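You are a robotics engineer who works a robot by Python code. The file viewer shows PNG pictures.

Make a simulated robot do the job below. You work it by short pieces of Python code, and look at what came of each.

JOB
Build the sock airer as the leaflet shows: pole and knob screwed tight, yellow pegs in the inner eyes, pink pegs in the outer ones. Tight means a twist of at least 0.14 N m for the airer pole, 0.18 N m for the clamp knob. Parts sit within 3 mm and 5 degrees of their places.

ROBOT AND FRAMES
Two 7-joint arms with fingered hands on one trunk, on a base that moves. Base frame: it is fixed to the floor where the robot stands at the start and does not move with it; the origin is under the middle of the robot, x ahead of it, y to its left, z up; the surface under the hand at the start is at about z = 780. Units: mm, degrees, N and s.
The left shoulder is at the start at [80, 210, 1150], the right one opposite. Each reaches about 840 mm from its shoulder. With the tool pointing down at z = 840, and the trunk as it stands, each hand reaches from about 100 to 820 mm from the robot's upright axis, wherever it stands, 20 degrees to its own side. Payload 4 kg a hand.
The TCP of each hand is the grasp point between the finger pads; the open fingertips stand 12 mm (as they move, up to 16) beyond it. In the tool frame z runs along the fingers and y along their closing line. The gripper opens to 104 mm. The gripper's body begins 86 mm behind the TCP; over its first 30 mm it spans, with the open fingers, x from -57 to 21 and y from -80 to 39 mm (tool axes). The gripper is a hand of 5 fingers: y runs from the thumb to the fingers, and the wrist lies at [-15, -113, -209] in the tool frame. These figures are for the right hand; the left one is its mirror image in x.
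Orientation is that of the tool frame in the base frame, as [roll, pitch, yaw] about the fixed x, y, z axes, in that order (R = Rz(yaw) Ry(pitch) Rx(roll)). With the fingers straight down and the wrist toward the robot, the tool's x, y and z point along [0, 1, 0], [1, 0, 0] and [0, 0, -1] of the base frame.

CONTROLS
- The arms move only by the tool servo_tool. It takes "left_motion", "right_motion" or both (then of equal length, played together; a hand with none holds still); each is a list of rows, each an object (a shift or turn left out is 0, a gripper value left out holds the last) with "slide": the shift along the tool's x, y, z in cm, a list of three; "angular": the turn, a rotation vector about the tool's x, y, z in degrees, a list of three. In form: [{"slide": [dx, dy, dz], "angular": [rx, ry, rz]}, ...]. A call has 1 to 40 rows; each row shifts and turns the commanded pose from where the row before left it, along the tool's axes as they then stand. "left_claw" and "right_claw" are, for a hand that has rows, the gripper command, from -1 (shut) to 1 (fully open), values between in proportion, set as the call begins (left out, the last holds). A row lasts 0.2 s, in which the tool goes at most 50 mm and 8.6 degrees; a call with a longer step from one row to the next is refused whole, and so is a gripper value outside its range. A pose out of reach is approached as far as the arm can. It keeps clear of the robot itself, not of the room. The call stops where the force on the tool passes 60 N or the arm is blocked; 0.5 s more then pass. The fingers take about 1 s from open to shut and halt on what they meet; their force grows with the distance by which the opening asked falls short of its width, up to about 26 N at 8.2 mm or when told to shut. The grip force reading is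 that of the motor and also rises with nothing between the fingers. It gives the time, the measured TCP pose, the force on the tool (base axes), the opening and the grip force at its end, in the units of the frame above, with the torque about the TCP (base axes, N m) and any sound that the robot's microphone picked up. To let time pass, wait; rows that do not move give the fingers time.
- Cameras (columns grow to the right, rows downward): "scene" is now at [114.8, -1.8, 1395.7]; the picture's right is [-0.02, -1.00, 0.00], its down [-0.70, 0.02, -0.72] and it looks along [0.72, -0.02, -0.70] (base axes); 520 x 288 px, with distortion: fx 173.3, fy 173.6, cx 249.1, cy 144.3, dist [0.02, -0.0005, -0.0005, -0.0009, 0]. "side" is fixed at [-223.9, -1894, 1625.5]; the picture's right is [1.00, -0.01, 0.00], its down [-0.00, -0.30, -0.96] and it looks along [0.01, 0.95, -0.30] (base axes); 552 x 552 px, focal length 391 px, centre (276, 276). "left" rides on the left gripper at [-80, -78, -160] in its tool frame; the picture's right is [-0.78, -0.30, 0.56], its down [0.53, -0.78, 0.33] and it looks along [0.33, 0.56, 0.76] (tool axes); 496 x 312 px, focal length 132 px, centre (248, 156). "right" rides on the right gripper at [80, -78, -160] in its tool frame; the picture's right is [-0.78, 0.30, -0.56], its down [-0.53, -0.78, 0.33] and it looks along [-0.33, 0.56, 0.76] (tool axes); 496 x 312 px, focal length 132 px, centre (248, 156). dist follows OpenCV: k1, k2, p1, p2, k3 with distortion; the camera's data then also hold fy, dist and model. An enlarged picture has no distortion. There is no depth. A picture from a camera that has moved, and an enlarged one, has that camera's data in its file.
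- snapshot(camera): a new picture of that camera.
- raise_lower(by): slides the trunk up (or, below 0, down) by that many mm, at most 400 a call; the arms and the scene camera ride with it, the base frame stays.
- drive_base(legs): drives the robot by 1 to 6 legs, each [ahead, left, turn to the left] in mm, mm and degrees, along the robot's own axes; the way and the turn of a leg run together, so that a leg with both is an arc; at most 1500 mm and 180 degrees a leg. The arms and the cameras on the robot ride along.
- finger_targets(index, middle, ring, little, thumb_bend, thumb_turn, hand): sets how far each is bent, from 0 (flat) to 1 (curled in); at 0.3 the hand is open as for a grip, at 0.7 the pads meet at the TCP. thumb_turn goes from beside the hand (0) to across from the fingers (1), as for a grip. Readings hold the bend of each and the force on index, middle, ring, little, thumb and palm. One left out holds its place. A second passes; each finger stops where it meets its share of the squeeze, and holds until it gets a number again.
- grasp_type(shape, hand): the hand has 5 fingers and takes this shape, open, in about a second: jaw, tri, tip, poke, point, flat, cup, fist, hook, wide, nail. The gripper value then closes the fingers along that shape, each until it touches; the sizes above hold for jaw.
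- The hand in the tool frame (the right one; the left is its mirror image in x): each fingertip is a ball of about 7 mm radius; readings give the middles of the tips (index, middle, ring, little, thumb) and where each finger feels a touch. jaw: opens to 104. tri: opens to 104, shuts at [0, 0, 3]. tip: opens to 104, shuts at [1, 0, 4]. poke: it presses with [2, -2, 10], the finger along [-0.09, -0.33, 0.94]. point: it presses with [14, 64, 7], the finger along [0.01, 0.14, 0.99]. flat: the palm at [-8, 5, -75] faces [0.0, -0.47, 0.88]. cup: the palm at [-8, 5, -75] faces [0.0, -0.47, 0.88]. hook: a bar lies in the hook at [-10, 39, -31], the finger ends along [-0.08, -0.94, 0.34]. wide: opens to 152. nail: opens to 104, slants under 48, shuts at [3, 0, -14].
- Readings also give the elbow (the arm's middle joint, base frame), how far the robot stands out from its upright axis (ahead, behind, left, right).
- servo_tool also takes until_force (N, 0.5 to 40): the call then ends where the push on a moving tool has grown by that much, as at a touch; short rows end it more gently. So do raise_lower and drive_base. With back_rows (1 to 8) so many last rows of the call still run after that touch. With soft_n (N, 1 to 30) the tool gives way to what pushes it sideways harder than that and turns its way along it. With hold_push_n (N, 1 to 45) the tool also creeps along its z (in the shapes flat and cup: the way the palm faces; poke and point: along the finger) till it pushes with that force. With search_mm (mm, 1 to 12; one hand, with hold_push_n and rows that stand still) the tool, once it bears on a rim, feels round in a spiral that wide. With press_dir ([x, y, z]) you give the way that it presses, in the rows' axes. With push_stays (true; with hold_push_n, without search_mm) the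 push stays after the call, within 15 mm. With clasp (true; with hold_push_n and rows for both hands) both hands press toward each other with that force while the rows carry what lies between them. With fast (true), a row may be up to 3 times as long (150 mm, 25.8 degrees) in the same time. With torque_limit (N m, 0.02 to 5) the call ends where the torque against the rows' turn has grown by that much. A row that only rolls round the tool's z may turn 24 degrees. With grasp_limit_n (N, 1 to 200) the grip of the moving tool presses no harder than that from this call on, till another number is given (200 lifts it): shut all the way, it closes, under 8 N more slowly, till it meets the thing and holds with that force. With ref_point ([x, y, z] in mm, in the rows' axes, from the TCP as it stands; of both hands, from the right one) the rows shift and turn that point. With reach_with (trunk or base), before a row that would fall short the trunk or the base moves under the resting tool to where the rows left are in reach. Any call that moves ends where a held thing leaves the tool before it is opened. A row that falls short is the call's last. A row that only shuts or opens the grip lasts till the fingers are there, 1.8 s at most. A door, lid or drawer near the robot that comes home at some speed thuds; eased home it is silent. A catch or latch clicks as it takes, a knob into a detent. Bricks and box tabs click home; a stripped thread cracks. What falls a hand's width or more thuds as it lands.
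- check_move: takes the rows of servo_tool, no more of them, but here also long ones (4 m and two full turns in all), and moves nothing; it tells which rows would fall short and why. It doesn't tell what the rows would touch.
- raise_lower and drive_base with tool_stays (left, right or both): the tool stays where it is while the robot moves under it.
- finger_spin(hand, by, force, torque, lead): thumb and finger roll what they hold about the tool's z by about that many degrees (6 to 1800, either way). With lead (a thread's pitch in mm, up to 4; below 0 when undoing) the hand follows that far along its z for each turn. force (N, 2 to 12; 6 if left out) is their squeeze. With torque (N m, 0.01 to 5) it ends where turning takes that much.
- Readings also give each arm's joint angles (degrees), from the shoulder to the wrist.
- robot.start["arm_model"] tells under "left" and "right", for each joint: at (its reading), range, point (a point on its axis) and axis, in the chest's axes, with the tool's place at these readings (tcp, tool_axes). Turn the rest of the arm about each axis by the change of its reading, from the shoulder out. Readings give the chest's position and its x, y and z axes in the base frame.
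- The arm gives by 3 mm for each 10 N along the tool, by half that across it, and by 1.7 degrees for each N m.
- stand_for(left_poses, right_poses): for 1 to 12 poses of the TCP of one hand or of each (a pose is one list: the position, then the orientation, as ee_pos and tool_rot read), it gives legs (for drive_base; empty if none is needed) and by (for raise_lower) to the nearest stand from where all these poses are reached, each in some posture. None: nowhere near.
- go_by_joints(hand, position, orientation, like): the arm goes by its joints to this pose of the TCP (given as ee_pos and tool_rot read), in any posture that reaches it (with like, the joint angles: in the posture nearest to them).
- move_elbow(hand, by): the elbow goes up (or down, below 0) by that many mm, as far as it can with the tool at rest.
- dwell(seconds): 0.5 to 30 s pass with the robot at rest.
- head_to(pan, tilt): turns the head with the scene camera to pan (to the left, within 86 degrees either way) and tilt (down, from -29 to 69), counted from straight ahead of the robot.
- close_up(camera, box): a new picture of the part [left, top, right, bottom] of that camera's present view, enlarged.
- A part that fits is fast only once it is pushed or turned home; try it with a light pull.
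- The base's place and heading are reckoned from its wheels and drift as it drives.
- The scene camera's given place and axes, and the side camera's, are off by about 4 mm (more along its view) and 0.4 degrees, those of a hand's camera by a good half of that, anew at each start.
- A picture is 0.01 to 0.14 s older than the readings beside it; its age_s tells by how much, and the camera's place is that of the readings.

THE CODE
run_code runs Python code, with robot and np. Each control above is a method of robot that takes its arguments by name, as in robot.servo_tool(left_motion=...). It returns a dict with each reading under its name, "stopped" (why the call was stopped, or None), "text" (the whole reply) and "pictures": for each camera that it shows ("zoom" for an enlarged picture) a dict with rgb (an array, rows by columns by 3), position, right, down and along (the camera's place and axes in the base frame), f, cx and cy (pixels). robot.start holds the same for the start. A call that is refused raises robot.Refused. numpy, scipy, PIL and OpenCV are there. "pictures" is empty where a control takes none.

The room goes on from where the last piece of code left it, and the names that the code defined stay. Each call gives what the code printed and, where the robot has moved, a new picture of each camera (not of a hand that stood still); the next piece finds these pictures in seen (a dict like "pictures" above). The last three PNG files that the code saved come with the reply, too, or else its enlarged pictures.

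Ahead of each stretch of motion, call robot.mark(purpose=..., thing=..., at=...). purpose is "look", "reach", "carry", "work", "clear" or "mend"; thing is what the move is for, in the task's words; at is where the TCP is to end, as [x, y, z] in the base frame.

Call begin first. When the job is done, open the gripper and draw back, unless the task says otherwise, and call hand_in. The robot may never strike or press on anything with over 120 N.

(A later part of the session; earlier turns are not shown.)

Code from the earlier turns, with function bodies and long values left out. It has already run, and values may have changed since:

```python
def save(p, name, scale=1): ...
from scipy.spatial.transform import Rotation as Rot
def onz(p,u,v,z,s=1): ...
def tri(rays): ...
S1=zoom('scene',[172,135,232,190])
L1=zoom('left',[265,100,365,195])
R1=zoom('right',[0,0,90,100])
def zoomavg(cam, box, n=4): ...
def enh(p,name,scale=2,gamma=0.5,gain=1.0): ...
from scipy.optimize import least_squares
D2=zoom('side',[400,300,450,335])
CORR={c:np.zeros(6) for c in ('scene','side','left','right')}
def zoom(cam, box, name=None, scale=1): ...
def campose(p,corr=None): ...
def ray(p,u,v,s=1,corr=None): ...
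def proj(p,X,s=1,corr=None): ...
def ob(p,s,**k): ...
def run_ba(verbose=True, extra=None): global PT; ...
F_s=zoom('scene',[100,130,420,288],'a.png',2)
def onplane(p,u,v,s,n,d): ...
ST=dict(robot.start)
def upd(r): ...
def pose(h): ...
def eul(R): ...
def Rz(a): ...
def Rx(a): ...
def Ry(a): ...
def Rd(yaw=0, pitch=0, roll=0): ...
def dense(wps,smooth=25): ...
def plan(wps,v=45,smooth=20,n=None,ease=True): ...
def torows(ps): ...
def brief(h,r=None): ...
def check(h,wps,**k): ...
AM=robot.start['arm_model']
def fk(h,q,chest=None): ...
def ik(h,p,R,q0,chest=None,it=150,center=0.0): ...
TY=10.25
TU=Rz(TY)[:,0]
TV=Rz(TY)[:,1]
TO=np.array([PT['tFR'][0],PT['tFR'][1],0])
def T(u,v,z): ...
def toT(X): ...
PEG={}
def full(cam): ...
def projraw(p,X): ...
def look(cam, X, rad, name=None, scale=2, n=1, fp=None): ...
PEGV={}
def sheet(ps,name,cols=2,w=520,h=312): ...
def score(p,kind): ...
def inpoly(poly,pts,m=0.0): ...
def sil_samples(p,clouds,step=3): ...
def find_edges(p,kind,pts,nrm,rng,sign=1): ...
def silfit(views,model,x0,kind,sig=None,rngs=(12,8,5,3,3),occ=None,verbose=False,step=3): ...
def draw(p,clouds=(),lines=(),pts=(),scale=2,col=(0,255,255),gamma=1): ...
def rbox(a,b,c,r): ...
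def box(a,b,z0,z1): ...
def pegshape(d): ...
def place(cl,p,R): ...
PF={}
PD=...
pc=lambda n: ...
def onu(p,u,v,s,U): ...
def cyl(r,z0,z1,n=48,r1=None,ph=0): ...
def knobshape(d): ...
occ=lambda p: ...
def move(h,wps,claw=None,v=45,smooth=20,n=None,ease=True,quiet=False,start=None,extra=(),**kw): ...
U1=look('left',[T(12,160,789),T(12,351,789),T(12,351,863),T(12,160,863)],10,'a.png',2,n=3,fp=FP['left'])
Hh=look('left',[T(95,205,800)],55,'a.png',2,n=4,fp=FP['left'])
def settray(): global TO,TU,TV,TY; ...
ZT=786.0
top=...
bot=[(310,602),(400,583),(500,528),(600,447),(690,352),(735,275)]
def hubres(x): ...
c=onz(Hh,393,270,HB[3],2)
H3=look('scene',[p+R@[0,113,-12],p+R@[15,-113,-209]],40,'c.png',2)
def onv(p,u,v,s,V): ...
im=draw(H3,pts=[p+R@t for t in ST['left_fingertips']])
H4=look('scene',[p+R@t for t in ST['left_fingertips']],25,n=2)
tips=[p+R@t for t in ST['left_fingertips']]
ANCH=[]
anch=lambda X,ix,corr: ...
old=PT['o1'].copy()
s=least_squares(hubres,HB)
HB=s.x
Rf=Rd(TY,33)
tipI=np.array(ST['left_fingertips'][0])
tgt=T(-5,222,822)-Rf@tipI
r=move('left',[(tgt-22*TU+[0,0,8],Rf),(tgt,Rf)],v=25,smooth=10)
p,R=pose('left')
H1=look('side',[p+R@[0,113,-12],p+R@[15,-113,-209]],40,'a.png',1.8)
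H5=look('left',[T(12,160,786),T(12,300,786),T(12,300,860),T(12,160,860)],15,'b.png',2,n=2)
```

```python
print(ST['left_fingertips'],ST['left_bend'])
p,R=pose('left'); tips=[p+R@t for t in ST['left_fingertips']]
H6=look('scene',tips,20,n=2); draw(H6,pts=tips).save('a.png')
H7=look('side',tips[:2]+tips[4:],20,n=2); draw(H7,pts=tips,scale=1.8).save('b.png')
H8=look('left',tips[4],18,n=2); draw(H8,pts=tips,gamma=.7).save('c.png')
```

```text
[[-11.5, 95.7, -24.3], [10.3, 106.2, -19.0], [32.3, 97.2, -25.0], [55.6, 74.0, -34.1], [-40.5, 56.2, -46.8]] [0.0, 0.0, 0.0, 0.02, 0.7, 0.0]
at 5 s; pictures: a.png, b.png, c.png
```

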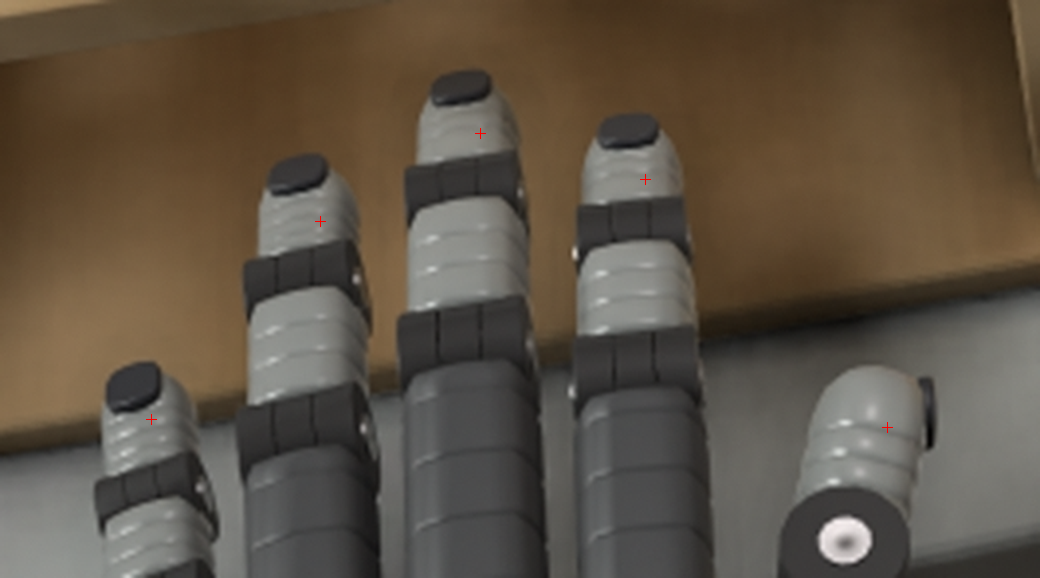

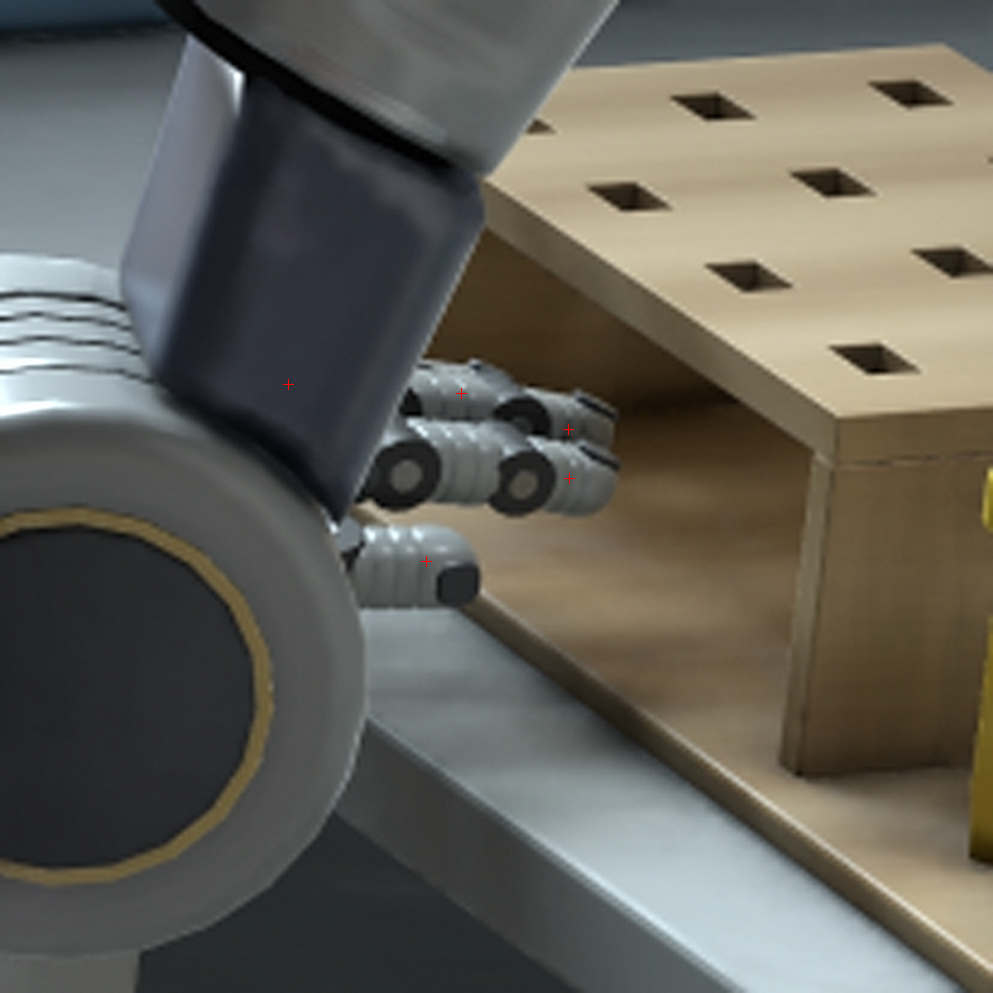

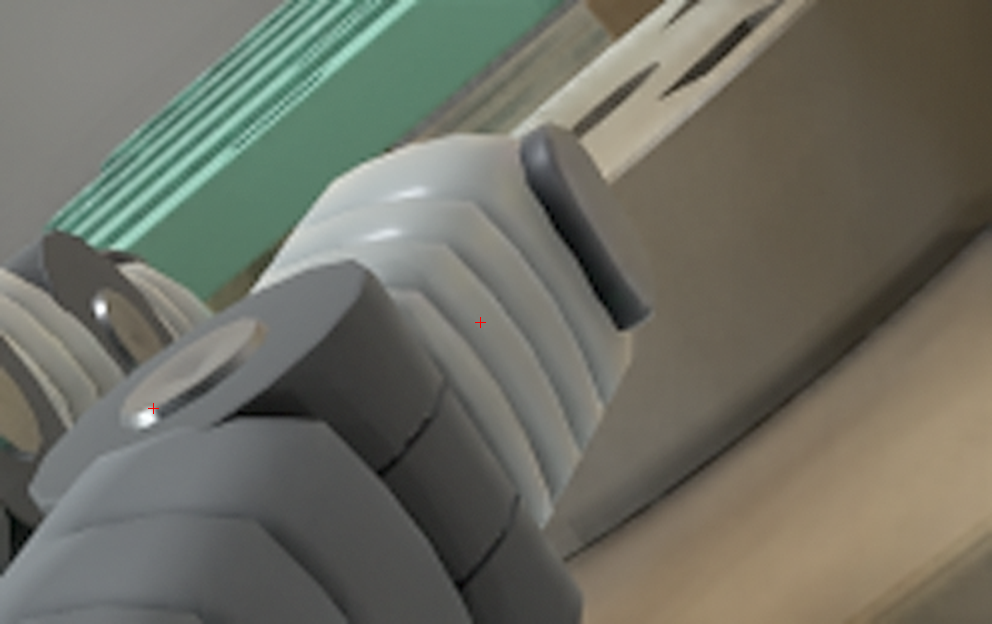

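```python
ANCH=[]; run_ba(verbose=False); settray(); print(TY,TO)
def rect(c,a,b,R): 
    q=[c+R@[i*a/2,j*b/2,0] for i,j in((-1,-1),(1,-1),(1,1),(-1,1))]; return [(q[i],q[(i+1)%4]) for i in range(4)]
def segfit(views,model,x0,sig,rngs=(10,6,4,3),step=4,fs=None):
    # model(x) -> array (n,2,3) of segments; edges are sought across each
    x=np.array(x0,float); x0=x.copy(); sig=np.array(sig,float)
    for rng in rngs:
        data=[]
        for p in views:
            S=np.array(model(x,p) if model.__code__.co_argcount>1 else model(x)); o,Rc=campose(p); front=((S-o)@Rc[:,2]>20).all(1); uv=proj(p,S); H,W=p['rgb'].shape[:2]
            I=[];Tt=[]
            for i in np.where(front)[0]:
                L=np.linalg.norm(uv[i,1]-uv[i,0]); m=min(int(L/step),300)
                if m<1: continue
                t=(np.arange(m)+0.5)/m; t=t[(t*L>2)&((1-t)*L>2)] if L>8 else t; I+=[i]*len(t); Tt+=list(t)
            if not I: continue
            I=np.array(I); Tt=np.array(Tt)[:,None]; q=proj(p,S[I,0]*(1-Tt)+S[I,1]*Tt); e=uv[I,1]-uv[I,0]; e/=np.linalg.norm(e,axis=1,keepdims=True); n=np.stack([e[:,1],-e[:,0]],1)
            k=(q[:,0]>5)&(q[:,0]<W-5)&(q[:,1]>5)&(q[:,1]<H-5)
            if not k.any(): continue
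            I,Tt,q,n=I[k],Tt[k],q[k],n[k]; e,g=find_edges(p,'E',q,n,rng); data.append((p,I[g],Tt[g],n[g],e[g]))
        def f(x):
            r=[(x-x0)/sig]
            for p,I,Tt,n,e in data:
                S=np.array(model(x,p) if model.__code__.co_argcount>1 else model(x)); r.append(((proj(p,S[I,0]*(1-Tt)+S[I,1]*Tt)-e)*n).sum(1)*p.get('w',1)/1.5)
            return np.concatenate(r)
        s=least_squares(f,x,loss='cauchy',f_scale=max(0.5,rng/6)); x=s.x
    r=f(x)[len(x):]*1.5
    return x,{'n':[len(d[1]) for d in data],'med':round(float(np.median(np.abs(r))),2),'sd':np.sqrt(np.diag(np.linalg.pinv(s.jac.T@s.jac)))}
def rackseg(d):
    u0,u1,v0,v1,z,hu,hv,a,b=d
    S=[([u0,v0,z],[u1,v0,z]),([u1,v0,z],[u1,v1,z]),([u1,v1,z],[u0,v1,z]),([u0,v1,z],[u0,v0,z])]
    for i in range(3):
        for j in range(4): S+=rect(np.array([hu+44*i,hv+46*j,z]),a,b,np.eye(3))
    return np.array(S,float)
def TT(S): S=np.array(S,float); return S@Rz(TY).T+TO
print(toT(PT['h14']))
RK,info=segfit([S1,L1,R1,D2,U1],lambda x: TT(rackseg(x)),[12,145,159.5,351,860,34.5,186,10,15],[2]*9); print(RK,info)
def rigid(x,c): 
    Rm=Rot.from_rotvec(np.radians(x[3:6])).as_matrix(); return lambda S: (np.array(S)-c)@Rm.T+c+x[:3]
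Sn=look('scene',[T(12,160,860),T(145,351,860),T(12,351,860),T(145,160,860)],10,n=2)
for nm,p in (('S1',S1),('Sn',Sn),('L1',L1),('U1',U1),('R1',R1)):
    o,Rc=campose(p); c=T(80,255,860); d=(c-o)/np.linalg.norm(c-o); e1=np.cross(d,[0,0,1]); e1/=np.linalg.norm(e1); e2=np.cross(e1,d)
    x,info=segfit([p],lambda x: TT(rackseg(RK))+x[0]*e1+x[1]*e2+x[2]*d,[0,0,0],[5,5,5]); print(nm,'right,up,deeper',x,info)
H5['cam']='left'
pegc=lambda n: place(pegshape(PD),PF[n][:3],Rz(PF[n][3]))
for n in PEG: PF[n],info=silfit(list(PEGV[n].values()),lambda x: place(pegshape(PD),x[:3],Rz(x[3])),PF[n],n[0],sig=[3,3,3,40],rngs=(5,3,3))
Ln=look('left',[PF['Y1'][:3],PF['P1'][:3],PF['P1'][:3]-[0,0,80],PF['Y1'][:3]-[0,0,80]],15,n=2)
x,info=silfit([Ln],lambda x: [c+x for n in ('Y1','Y2') for c in pegc(n)],[0,0,0],'Y',sig=[5,5,5]); print('left now: pegs seem shifted by',x,info)
draw(Ln,pegc('Y1')+pegc('Y2')+pegc('P1')).save('a.png'); draw(Sn,lines=TT(rackseg(RK))).save('b.png')
```

```text
10.083971333720902 [583.33 -85.54   0.  ]
[ 34.34 186.17 859.95]
[ 11.67 145.48 159.23 351.18 859.85  34.53 186.05  11.17  15.25] {'n': [339, 401, 326, 295, 274], 'med': 0.23, 'sd': array([0.09, 0.11, 0.08, 0.16, 0.06, 0.08, 0.09, 0.15, 0.17])}
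S1 right,up,deeper [-0.02 -0.23 -0.11] {'n': [339], 'med': 0.13, 'sd': array([0.13, 0.08, 0.95])}
Sn right,up,deeper [-0.04 -0.06  0.15] {'n': [571], 'med': 0.12, 'sd': array([0.06, 0.04, 0.47])}
L1 right,up,deeper [-0.11 -0.1  -0.18] {'n': [401], 'med': 0.09, 'sd': array([0.1 , 0.07, 0.35])}
U1 right,up,deeper [-0.28 -0.    1.23] {'n': [267], 'med': 0.3, 'sd': array([0.33, 0.08, 1.35])}
R1 right,up,deeper [ 0.13 -0.06  0.4 ] {'n': [326], 'med': 0.09, 'sd': array([0.09, 0.07, 0.52])}
left now: pegs seem shifted by [ 0.25 -0.36  2.67] {'n': [187], 'med': 0.19301680312931094, 'sd': array([0.66, 0.08, 0.15])}
at 5 s; pictures: a.png, b.png
```

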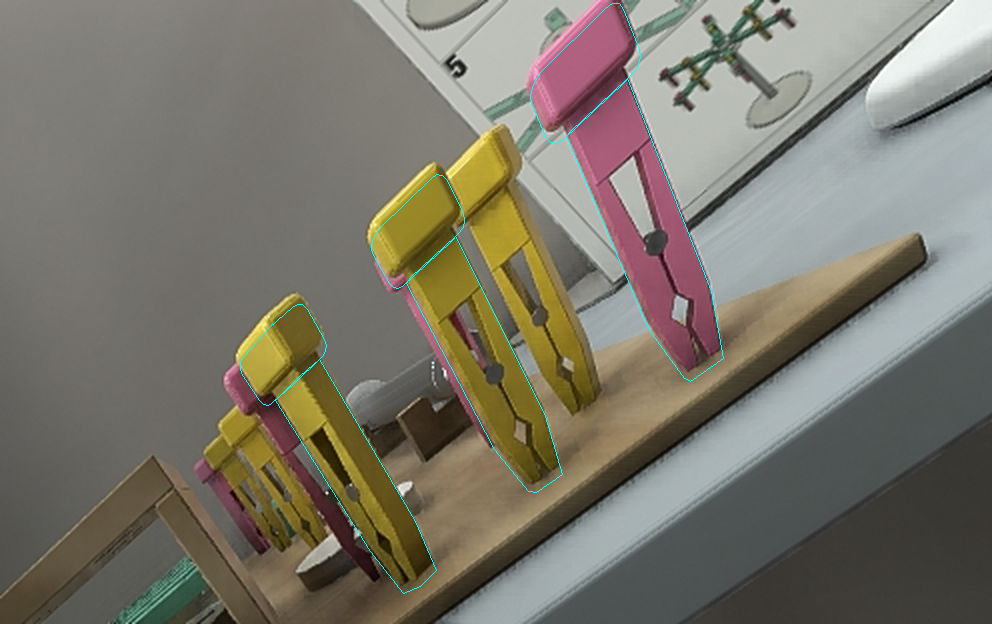

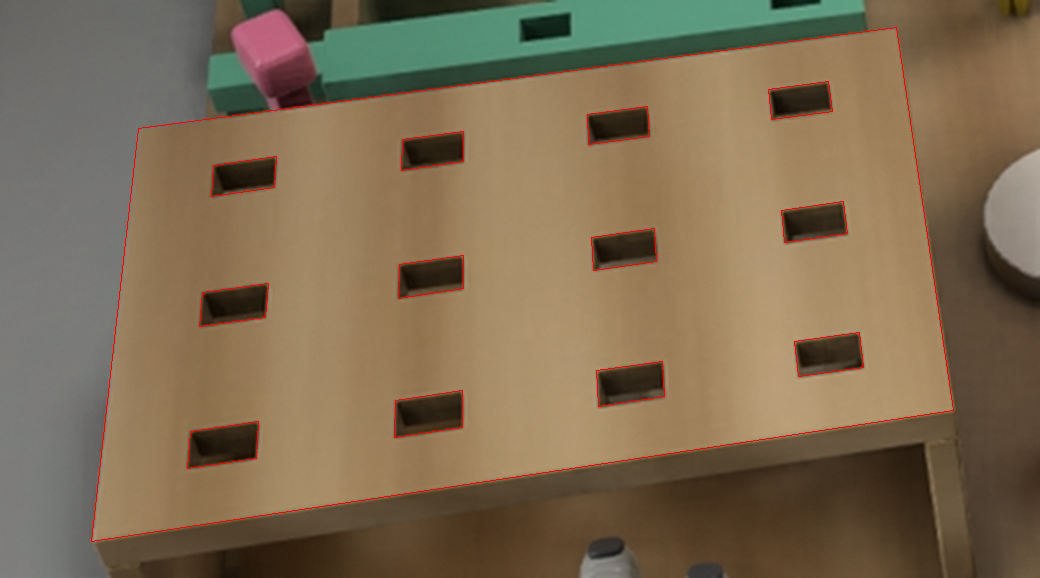

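```python
tipI=np.array(ST['left_fingertips'][0])
tgt=T(101,220,821.5)-Rf@tipI
robot.mark(purpose='reach',thing='hub (under the peg rack)',at=tgt.tolist())
r=move('left',[(tgt,Rf)],v=12,until_force=4)
p,R=pose('left'); print([toT(p+R@t) for t in ST['left_fingertips']])
H1=look('side',[T(12,160,786),T(-100,240,830),T(12,300,860)],30,'a.png',1.8)
H5=look('left',[T(12,160,786),T(12,300,786),T(12,300,860),T(12,160,860)],15,'b.png',2,n=2)
```

```text
11 rows; err [ 1.65 -1.35  0.  ] [-0.23  0.16 -0.07]
left t 10.2 pos [577.9, 147.0, 749.0] rot [147.2, 0.2, 100.0] F [0.9, 0.0, 0.2] T [-0.04, -0.02, 0.0] open 0.0 grip 0.1 ff [0.0, 0.0, 0.0, 0.1, 0.0, 0.0] q [24.4, 4.8, -43.8, 85.0, -51.7, -34.0, 60.9] elbow [85.7, 226.2, 850.6] stopped None
[array([102.63, 218.55, 821.31]), array([114.36, 240.34, 822.46]), array([103.58, 262.36, 822.56]), array([ 79.18, 285.67, 817.56]), array([ 57.2 , 189.61, 818.92])]
at 10 s; pictures: scene, left, side, a.png, b.png
```

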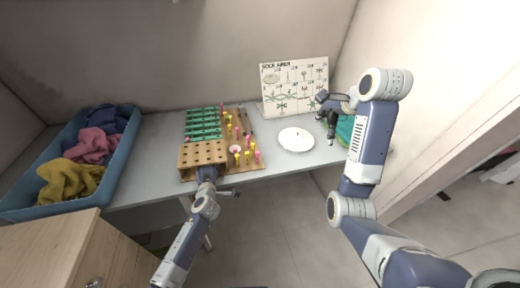

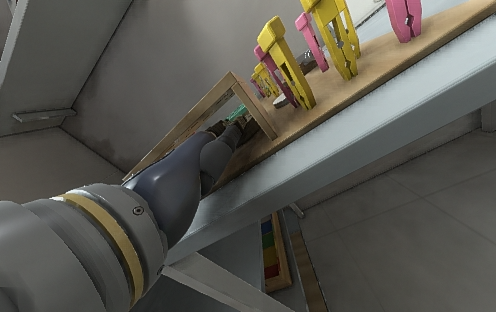

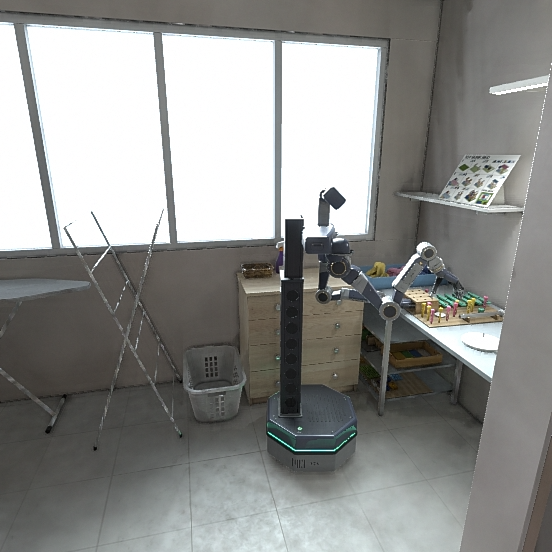

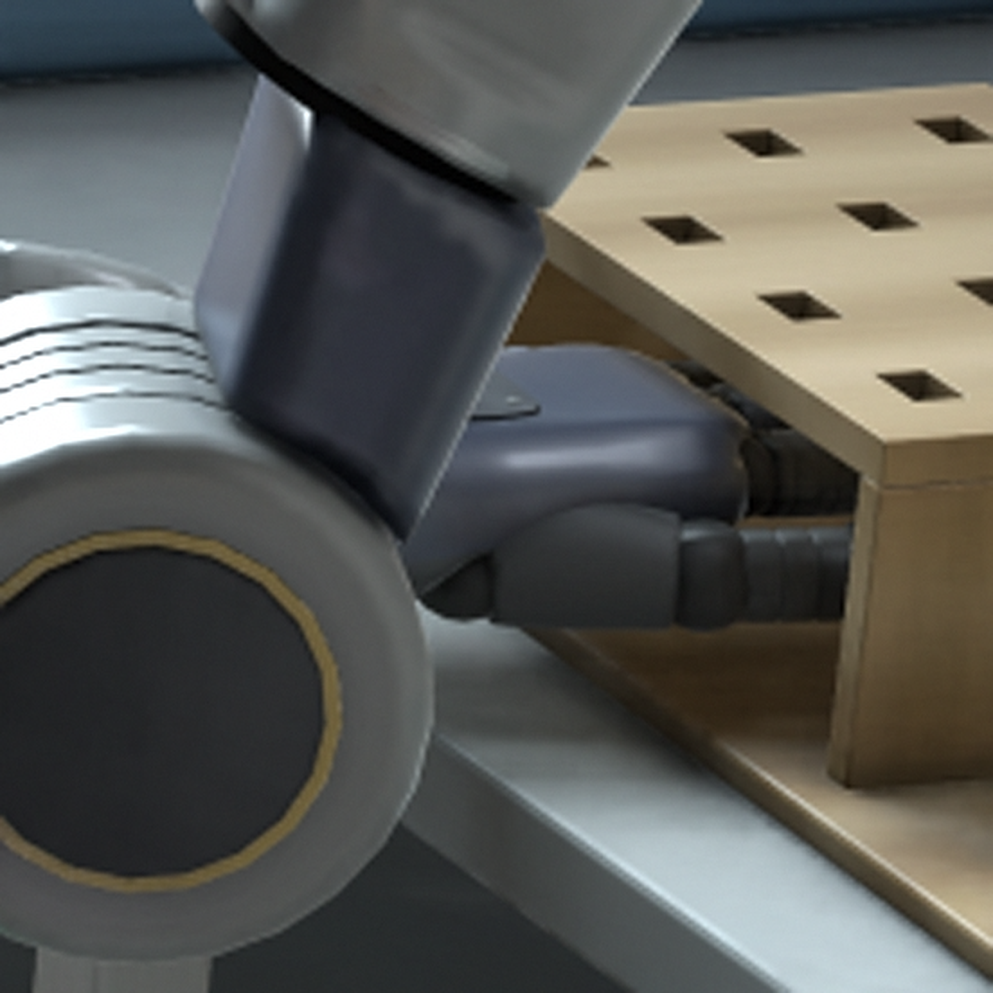

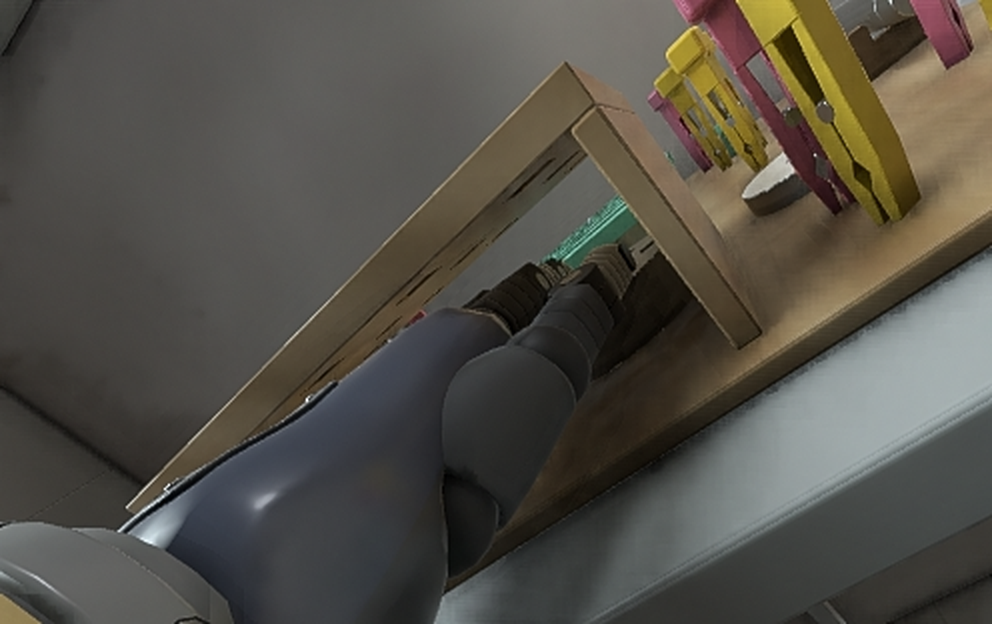

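```python
p,R=pose('left')
robot.mark(purpose='work',thing='hub: press lightly and draw it out from under the rack',at=(p+[0,0,-7]).tolist())
r=move('left',[(p+[0,0,-10],R)],v=1.5,ease=False,until_force=2)
print(r['text'][:200])
p,R=pose('left'); print([toT(p+R@t) for t in ST['left_fingertips']])
print({k:v for k,v in r.items() if 'touch' in k})
```

```text
7 rows; err [-2.3  2.9  2.3] [ 0.09 -0.49  0.1 ]
left t 12.3 pos [575.6, 149.9, 741.3] rot [146.7, 0.2, 100.1] F [0.9, -0.3, 1.9] T [0.01, -0.05, 0.0] open 96.0 grip 0.1 ff [1.3, 0.2, 0.0, 0.1, 0.1, 0.0] q [24.4, 4.4, -43.5, 83.6, -54.3, -32.6, 63.5] elbow [82.0, 224.9, 851.1] stopped stopped in row 7 (left hand): the force on the tool changed by as much as was asked; the commanded pose now lies on the row's line, as far along as the tool got
t: 12.3
left_ee_pos: [575.6, 149.9, 741.3]
left_tool_rot: [146.7, 0.2, 100.1]
left_contact_force: [0.9, -0.3, 1.9]
left_wrist_torque: [0.01, -0.05, 0.0]
left_opening: 96.0
left_grasp_force: 0.1
left_s
[array([100.44, 221.24, 815.75]), array([111.9 , 243.14, 816.98]), array([101.12, 265.74, 815.45]), array([ 76.73, 289.01, 810.23]), array([ 54.9 , 192.91, 811.41])]
{'left_touch': [[-12.4, 92.8, -20.7], None, None, None, None]}
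at 12 s; pictures: scene, left, side
```

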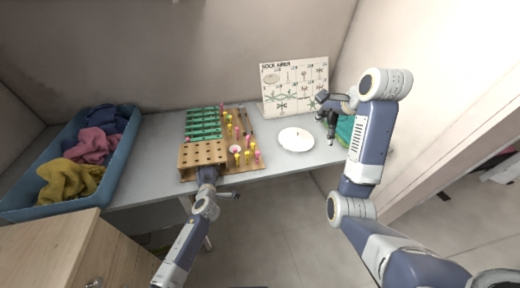

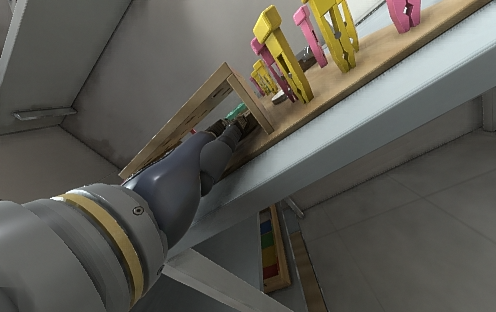

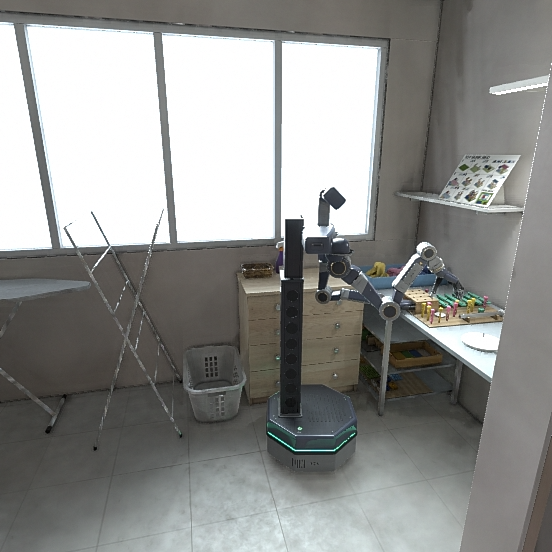

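```python
print('table edge',[toT(onz(F_s,u,v,780,2)) for u,v in ((115,288),(300,251),(500,208),(800,148))])
p,R=pose('left')
d=-75*TU+32*TV
robot.mark(purpose='work',thing='hub: draw it out from under the rack',at=(p+d).tolist())
ps=plan([(p,R),(p+d,R)],v=8); rows=[{}]*3+torows(ps)
r=upd(robot.servo_tool(left_motion=[{'slide':[0,0,0]} if not x else x for x in rows],hold_push_n=3,press_dir=(R.T@[0,0,-1]).tolist())); brief('left'); print(r.get('left_touch'))
p,R=pose('left'); print([toT(p+R@t) for t in ST['left_fingertips']])
H1=look('side',[T(12,160,786),T(-100,240,830),T(12,300,860)],30,'a.png',1.8)
H5=look('left',[T(12,160,786),T(12,300,786),T(12,300,860),T(12,160,860)],15,'b.png',2,n=2)
H6=look('scene',[T(12,160,786),T(-50,300,786),T(12,350,860),T(12,160,860)],15,'c.png',2,n=2)
```

```text
table edge [array([-58.67, 511.22, 780.  ]), array([-52.27, 307.57, 780.  ]), array([-40.18,  61.14, 780.  ]), array([ -26.23, -369.54,  780.  ])]
left t 15.7 pos [498.6, 167.4, 741.9] rot [146.5, 0.2, 100.0] F [1.3, -0.9, 3.1] T [0.02, -0.11, -0.06] open 0.1 grip 0.2 ff [2.1, 0.5, 0.0, 0.0, 0.0, 0.0] q [27.6, -15.6, -33.8, 96.6, -56.9, -20.3, 52.1] elbow [-10.4, 173.3, 866.1] stopped None
[[-11.4, 93.7, -20.2], [9.4, 102.7, -14.0], None, None, None]
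[array([ 26.86, 251.93, 816.33]), array([ 37.98, 274.02, 816.52]), array([ 28.17, 296.33, 816.28]), array([  3.91, 318.84, 809.6 ]), array([-18.16, 223.58, 812.09])]
at 16 s; pictures: scene, left, side, a.png, b.png, c.png
```

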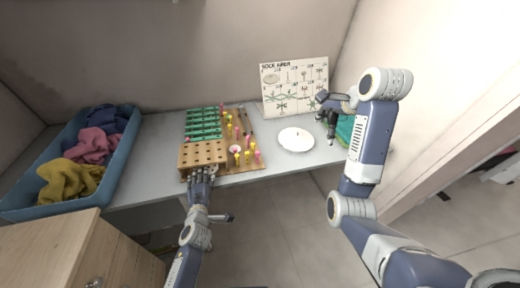

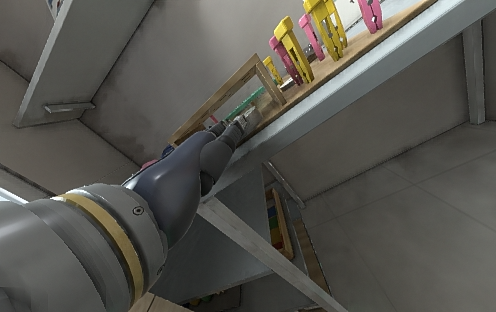

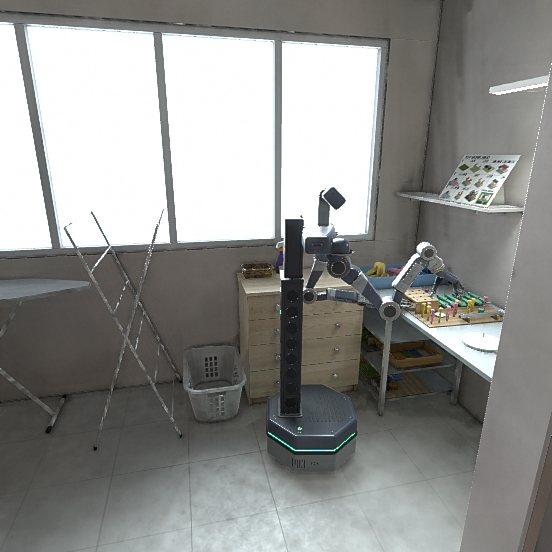

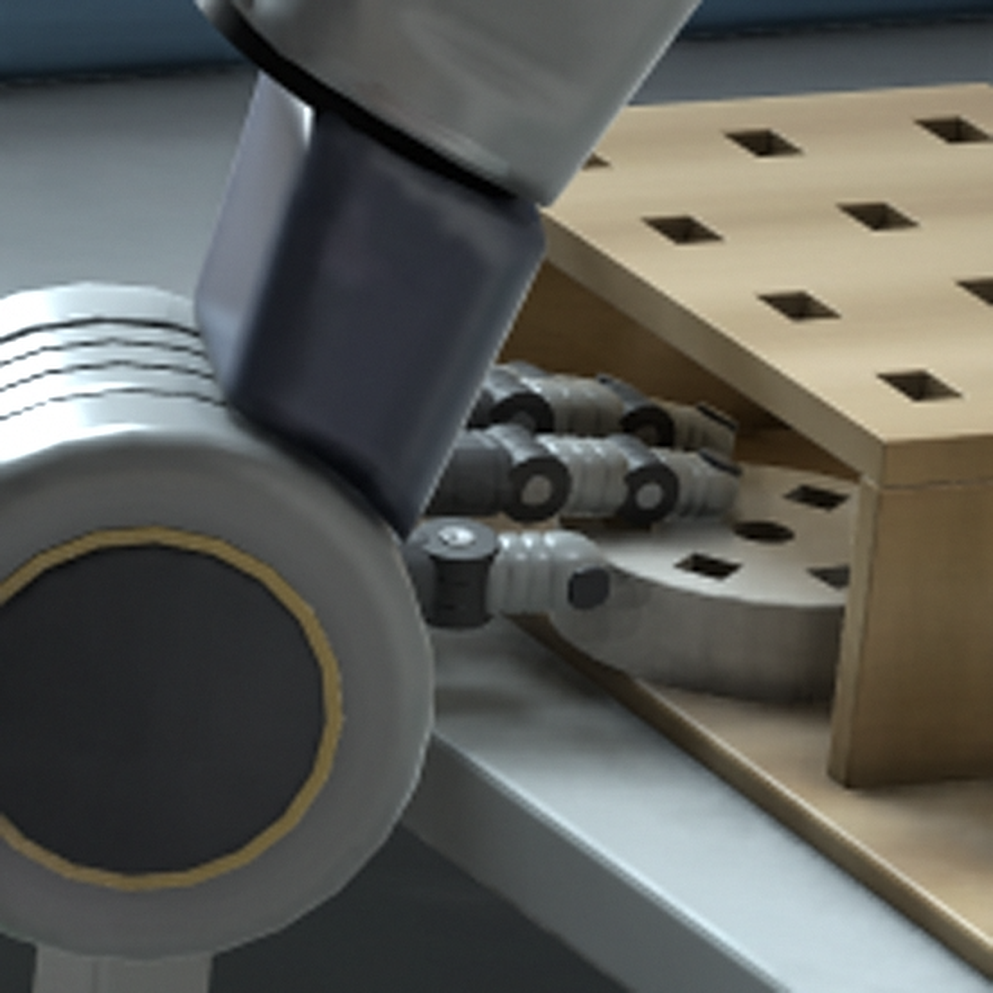

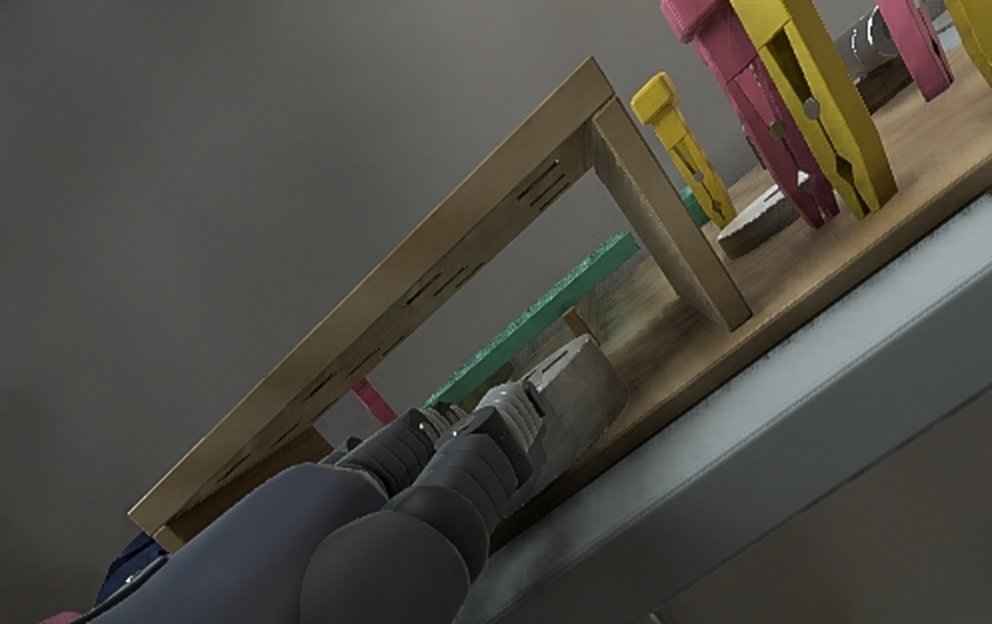

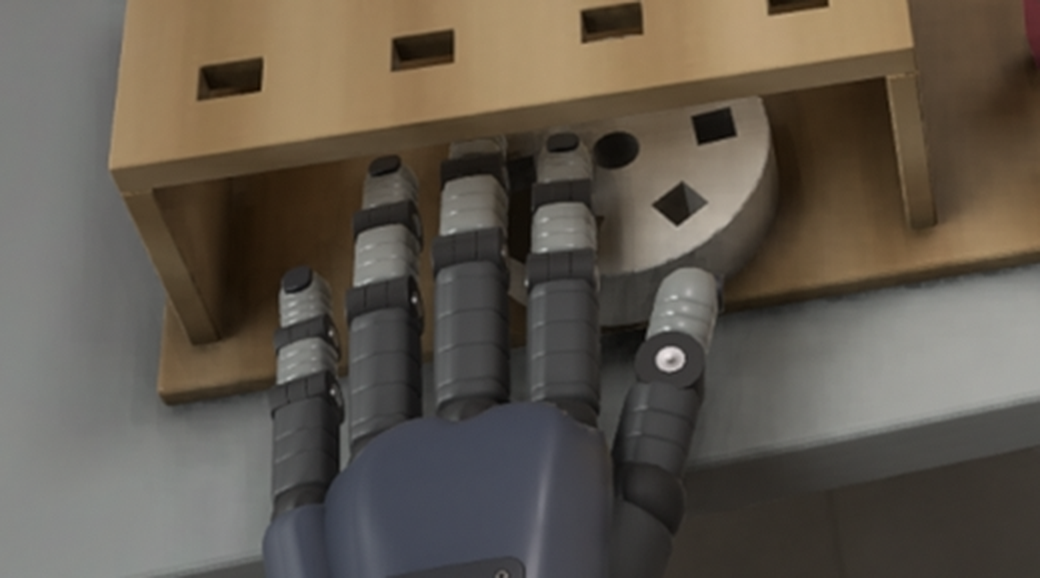

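```python
c=toT(onz(H6,616,150,808,2)); print('hub centre',c)
p,R=pose('left')
d=(-11-c[0])*TU+(254-c[1])*TV
robot.mark(purpose='work',thing='hub: draw it out from under the rack',at=(p+d).tolist())
STILL={'slide':[0,0,0]}
ps=plan([(p,R),(p+d,R)],v=4); rows=torows(ps)
r=upd(robot.servo_tool(left_motion=rows,hold_push_n=3,press_dir=(R.T@[0,0,-1]).tolist())); brief('left'); print(r.get('left_touch'))
p,R=pose('left'); print([toT(p+R@t) for t in ST['left_fingertips']])
H1=look('side',[T(12,160,786),T(-60,240,830),T(12,300,860)],30,'a.png',1.8)
H6=look('scene',[T(12,160,786),T(-60,300,786),T(12,350,860),T(12,160,860)],15,'c.png',2,n=2)
```

```text
hub centre [ 36.33 239.09 808.  ]
left t 19.3 pos [448.2, 172.3, 739.9] rot [146.7, 0.2, 100.1] F [0.4, -0.8, 2.4] T [0.02, -0.11, 0.03] open 96.0 grip 0.1 ff [1.7, 0.0, 0.0, 0.1, 0.0, 0.0] q [27.1, -26.9, -27.4, 102.9, -59.7, -12.9, 50.4] elbow [-56.7, 149.4, 889.9] stopped None
[[-11.1, 93.6, -17.5], None, None, None, None]
[array([-21.64, 266.79, 812.29]), array([ -9.41, 288.81, 816.9 ]), array([-20.39, 310.1 , 814.05]), array([-44.71, 332.57, 807.45]), array([-66.61, 237.27, 810.01])]
at 19 s; pictures: scene, left, side, a.png, c.png
```

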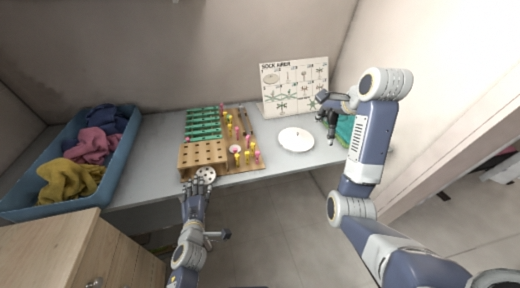

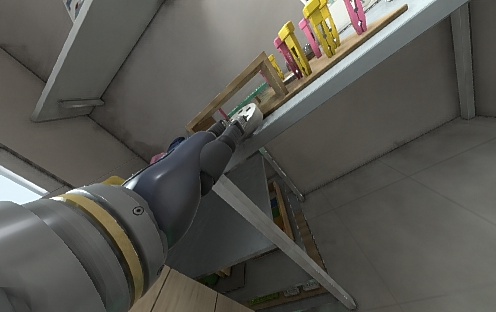

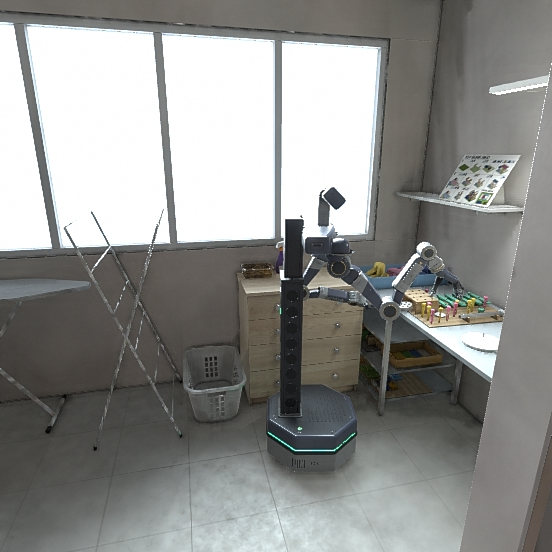

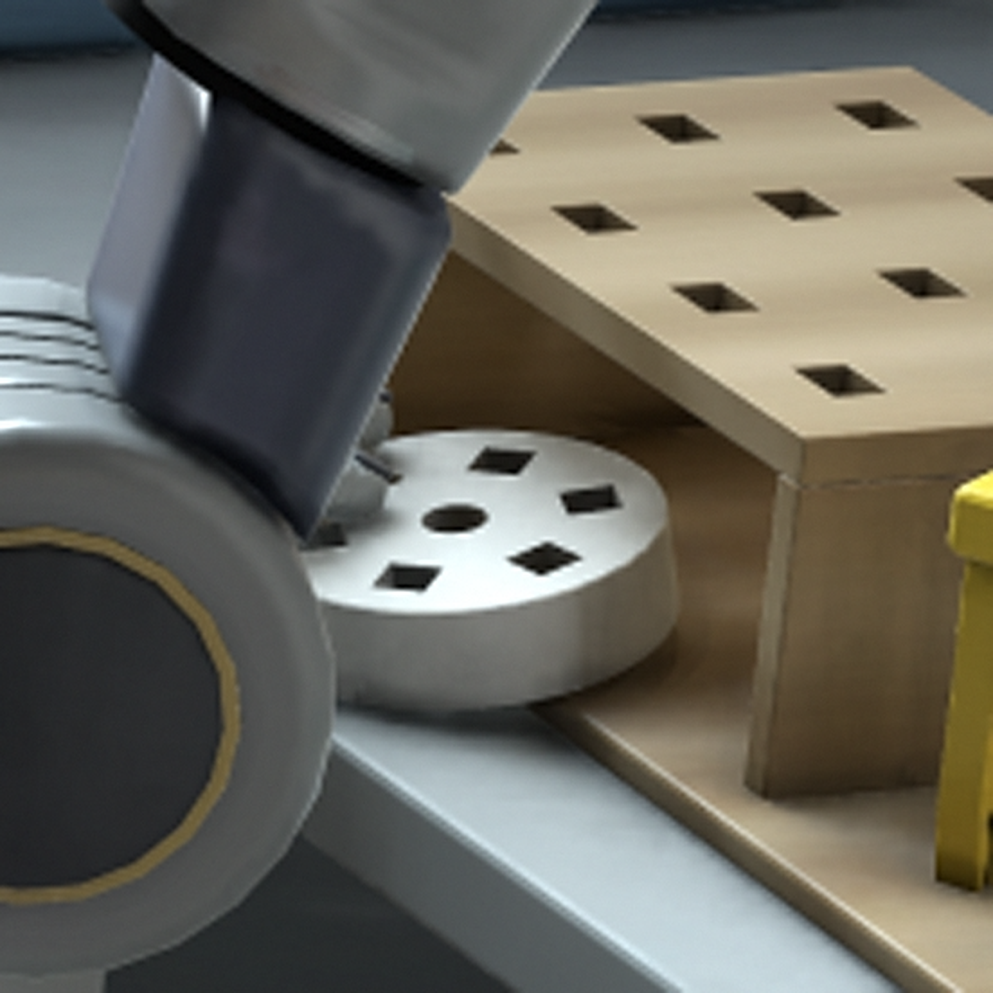

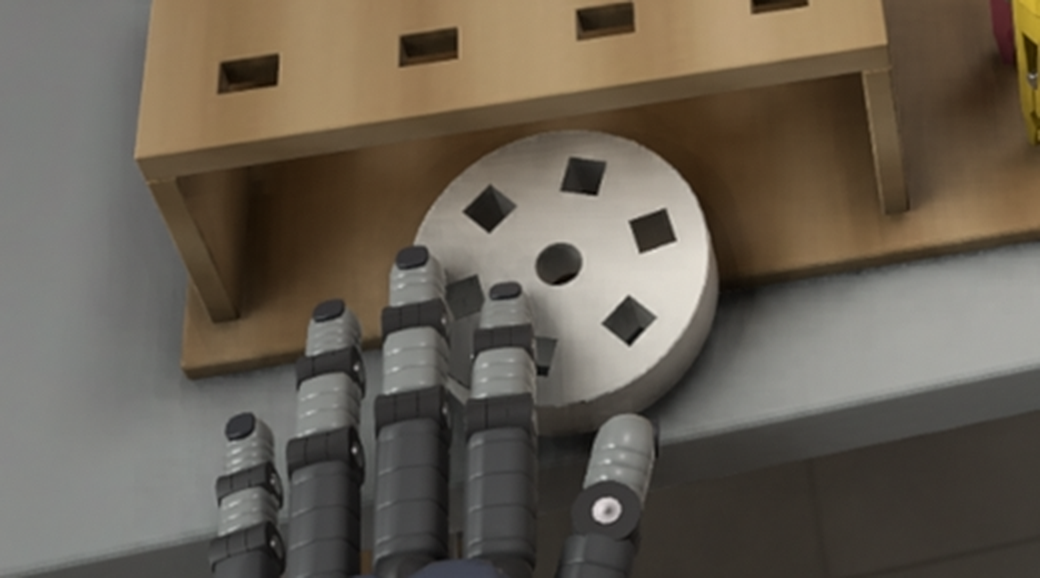

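```python
def chest_at(u,v,z,head=None):
    return (T(u,v,z)+0*TU, Rz(TY if head is None else head))
def best_ik(h,p,R,chest,seeds=None):
    out=[]
    for q0 in (seeds or [AM[h]['at'],[10,30,-60,90,60,-80,0],[10,30,-30,70,20,-70,60],[10,30,-30,70,20,-70,-60]]):
        q,e,pts=ik(h,p,R,q0,chest,center=15)
        lim=np.array(AM[h]['range']); m=np.minimum(q-lim[:,0],lim[:,1]-q).min()
        out.append((e>1,-m,q,e,pts))
    out.sort(key=lambda a:a[:2]); return out[0][2:]
def Rup(az): # left hand, pole upright along tool +x, fingers pointing at azimuth az (base frame)
    z=Rz(az)[:,0]; x=np.array([0,0,1.]); return np.array([x,np.cross(z,x),z]).T
S0=PT['stud']
tests=[('pole pick','left',T(315,33,813),Rd(TY-90)),('pole up','left',S0+[0,0,135],Rup(TY-20)),('spindle','right',S0+[0,0,290],Rd(TY)),
('hub','left',T(-14,254,798),Rd(TY+90,0,-8)),('hubR','right',T(-14,254,798),Rd(TY-90,0,8)),('arm1','left',T(210,290,815),Rd(TY)),('arm6','left',T(470,290,815),Rd(TY)),('knob','left',T(380,113,803),Rd(TY-30)),('P5','left',T(425,145,859),Rd(TY-30)),('P5R','right',T(425,145,859),Rd(TY+58)),
('near eyeL','left',T(145-181,-201,1180),Rd(TY-60)),('far eyeR','right',T(145+181,-201,1180),Rd(TY)),('right eyeR','right',T(145,-382,1180),Rd(TY-30))]
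for zs in (1200,1270,1340):
    print('shoulder z',zs)
    for nm,h,p,R in tests:
        q,e,pts=best_ik(h,p,R,chest_at(-255,30,zs)); print('  ',nm,round(e),q.round(0),'elbow',toT(pts[3]).round(0))
print(Rd(TY+90,0,-8)[:,2]@TU, Rd(TY-90,0,8)[:,2]@TU)
```

```text
shoulder z 1200
   pole pick 0 [  7.  57. -53.  43.  77. -72. -71.] elbow [  64.  287. 1025.]
   pole up 0 [  5.  28. -86.  94. -51. -27. -13.] elbow [-40. 272. 933.]
   spindle 0 [ 71.  97. -58. 124.  84. -91.  53.] elbow [ -96. -468. 1226.]
   hub 0 [ 30. -39. -41. 123. -62. -87.  97.] elbow [-357.  152.  975.]
   hubR 0 [ -83.   68.   57.   11.  -71. -108.  166.] elbow [-158.   93. 1075.]
   arm1 0 [ 58.   8. -49. 106.  11. -74.  -7.] elbow [-175.  271.  899.]
   arm6 0 [ 19.  60. -44.  33.  35. -48.   5.] elbow [  58.  335. 1036.]
   knob 0 [ 17.  47. -52.  58.  39. -55.  -7.] elbow [ 22. 318. 987.]
   P5 0 [ 16.  58. -49.  50.  47. -59. -13.] elbow [  57.  323. 1028.]
   P5R 8 [-21.  77. -42.   2.  69. -48. -48.] elbow [  97.  -88. 1115.]
   near eyeL 0 [-28. 105. -64.  90.  73. -96.  55.] elbow [  91.  120. 1266.]
   far eyeR 0 [ 42.  97. -57.  80.  68. -94.  33.] elbow [  35. -392. 1223.]
   right eyeR 0 [ 87. 100. -53. 106.  81. -99.  47.] elbow [-179. -478. 1237.]
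shoulder z 1270
   pole pick 0 [  2.  54. -49.  29.  78. -66. -82.] elbow [  59.  262. 1083.]
   pole up 0 [  1.  14. -73.  83. -90. -13.  13.] elbow [-111.  261.  976.]
   spindle 0 [ 71.  84. -69. 129.  68. -89.  53.] elbow [ -99. -468. 1228.]
   hub 0 [ 26. -37. -34. 111. -58. -79. 106.] elbow [-355.  166. 1038.]
   hubR 13 [-79.  64.  39.   2. -53. -98. 171.] elbow [-137.   80. 1122.]
   arm1 0 [ 26.   1. -13.  96.   9. -61. -15.] elbow [-191.  238.  968.]
   arm6 0 [ 12.  60. -42.  15.  40. -34.  -3.] elbow [  67.  307. 1106.]
   knob 0 [ 14.  44. -51.  47.  41. -44. -12.] elbow [  16.  303. 1046.]
   P5 0 [ 13.  54. -48.  40.  48. -49. -19.] elbow [  49.  308. 1081.]
   P5R 22 [-22.  70. -41.   2.  71. -40. -53.] elbow [  85.  -91. 1150.]
   near eyeL 0 [-26.  97. -70.  97.  66. -91.  59.] elbow [ 101.  127. 1297.]
   far eyeR 0 [ 43.  86. -59.  87.  60. -90.  34.] elbow [  28. -397. 1236.]
   right eyeR 0 [ 88.  88. -59. 114.  71. -96.  48.] elbow [-184. -480. 1247.]
shoulder z 1340
   pole pick 4 [ -10.   57.  -27.    2.   70.  -59. -102.] elbow [  64.  207. 1162.]
   pole up 0 [ -30.    8.  -33.   68.   22.   16. -107.] elbow [-150.  237. 1039.]
   spindle 0 [  69.   48.  -70.  131.   38. -100.   34.] elbow [-115. -390. 1132.]
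   hub 0 [ 27. -34. -31.  97. -58. -71. 114.] elbow [-342.  169. 1098.]
   hubR 35 [-79.  58.  63.   2. -76. -87. 172.] elbow [-145.   69. 1173.]
   arm1 0 [ 26.   0. -13.  83.  11. -48. -18.] elbow [-196.  235. 1039.]
   arm6 20 [  7.  58. -20.   2.  28. -20. -13.] elbow [  64.  277. 1163.]
   knob 0 [  6.  45. -49.  29.  51. -31. -23.] elbow [  24.  276. 1117.]
   P5 0 [  7.  53. -45.  24.  56. -38. -30.] elbow [  52.  282. 1148.]
   P5R 44 [-22.  63. -38.   2.  73. -30. -58.] elbow [  69.  -94. 1189.]
   near eyeL 0 [-26.  83. -73. 101.  53. -90.  60.] elbow [  99.  128. 1298.]
   far eyeR 0 [ 43.  72. -59.  90.  48. -88.  32.] elbow [  17. -386. 1236.]
   right eyeR 0 [ 87.  69. -62. 119.  53. -98.  43.] elbow [-180. -457. 1221.]
0.13917310096006544 0.13917310096006547
at 19 s; pictures: none, as the robot has not moved
```

```python
p,R=pose('left')
wps=[(p+[0,0,35]-10*TU,R),(p+[-10,-20,130],Rd(TY-15,25)),(np.array([510,60,985.]),Rd(-80))]
ps=plan([(p,R)]+wps,smooth=15)
tp=np.array(ST['left_fingertips'])
for a,B in ps: print(toT(a).round(0),[toT(a+B@t).round(0) for t in tp[[1,4]]])
r=check('left',wps,smooth=15)
if 'every row is in reach' in r['text']:
    robot.mark(purpose='clear',thing='hub; on to the pole',at=wps[-1][0].tolist())
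    r=move('left',wps,smooth=15)
```

```text
[-88. 278. 740.] [array([ -9., 289., 817.]), array([-67., 237., 810.])]
[-92. 277. 754.] [array([-13., 289., 831.]), array([-71., 237., 824.])]
[-98. 275. 785.] [array([-17., 284., 861.]), array([-77., 234., 855.])]
[-100.  268.  826.] [array([-15., 267., 896.]), array([-79., 224., 894.])]
[-100.  260.  862.] [array([-12., 249., 928.]), array([-81., 213., 929.])]
[-97. 251. 879.] [array([ -9., 228., 942.]), array([-81., 200., 943.])]
[-92. 242. 890.] [array([ -6., 206., 949.]), array([-80., 187., 952.])]
[-87. 232. 900.] [array([ -4., 185., 956.]), array([-81., 174., 960.])]
[-82. 223. 911.] [array([ -4., 164., 962.]), array([-81., 163., 969.])]
[-77. 214. 921.] [array([ -5., 144., 969.]), array([-82., 152., 977.])]
[-72. 204. 932.] [array([ -8., 125., 975.]), array([-83., 141., 986.])]
[-67. 195. 942.] [array([-12., 107., 981.]), array([-84., 132., 994.])]
[-62. 185. 953.] [array([-16.,  91., 987.]), array([ -85.,  123., 1003.])]
[-57. 176. 963.] [array([-22.,  76., 993.]), array([ -86.,  115., 1012.])]
[-52. 166. 973.] [array([-28.,  62., 999.]), array([ -87.,  107., 1021.])]
[-48. 159. 981.] [array([ -33.,   52., 1004.]), array([ -87.,  102., 1028.])]
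[-47. 156. 985.] [array([ -36.,   48., 1006.]), array([ -87.,  100., 1032.])]
16 rows every row is in reach
left fingertips at the last pose, as now bent (base frame): [[516.0, -36.0, 1007.0], [540.0, -45.0, 1004.0], [559.0, -31.0, 1007.0], [577.0, -3.0, 1016.0], [481.0, -2.0, 1030.0]]
16 rows; err [ 1.   0.4 -2.6] [ 0.49  0.09 -0.1 ]
left t 22.8 pos [511.0, 60.4, 982.4] rot [-179.5, 0.0, 9.9] F [-1.2, 0.0, 0.0] T [-0.01, -0.03, -0.04] open 0.0 grip 0.1 ff [0.0, 0.0, 0.0, 0.0, 0.0, 0.0] q [2.4, 55.6, -11.3, 81.4, 50.1, -114.0, -44.6] elbow [316.5, 224.6, 963.2] stopped None
at 23 s; pictures: scene, left, side
```

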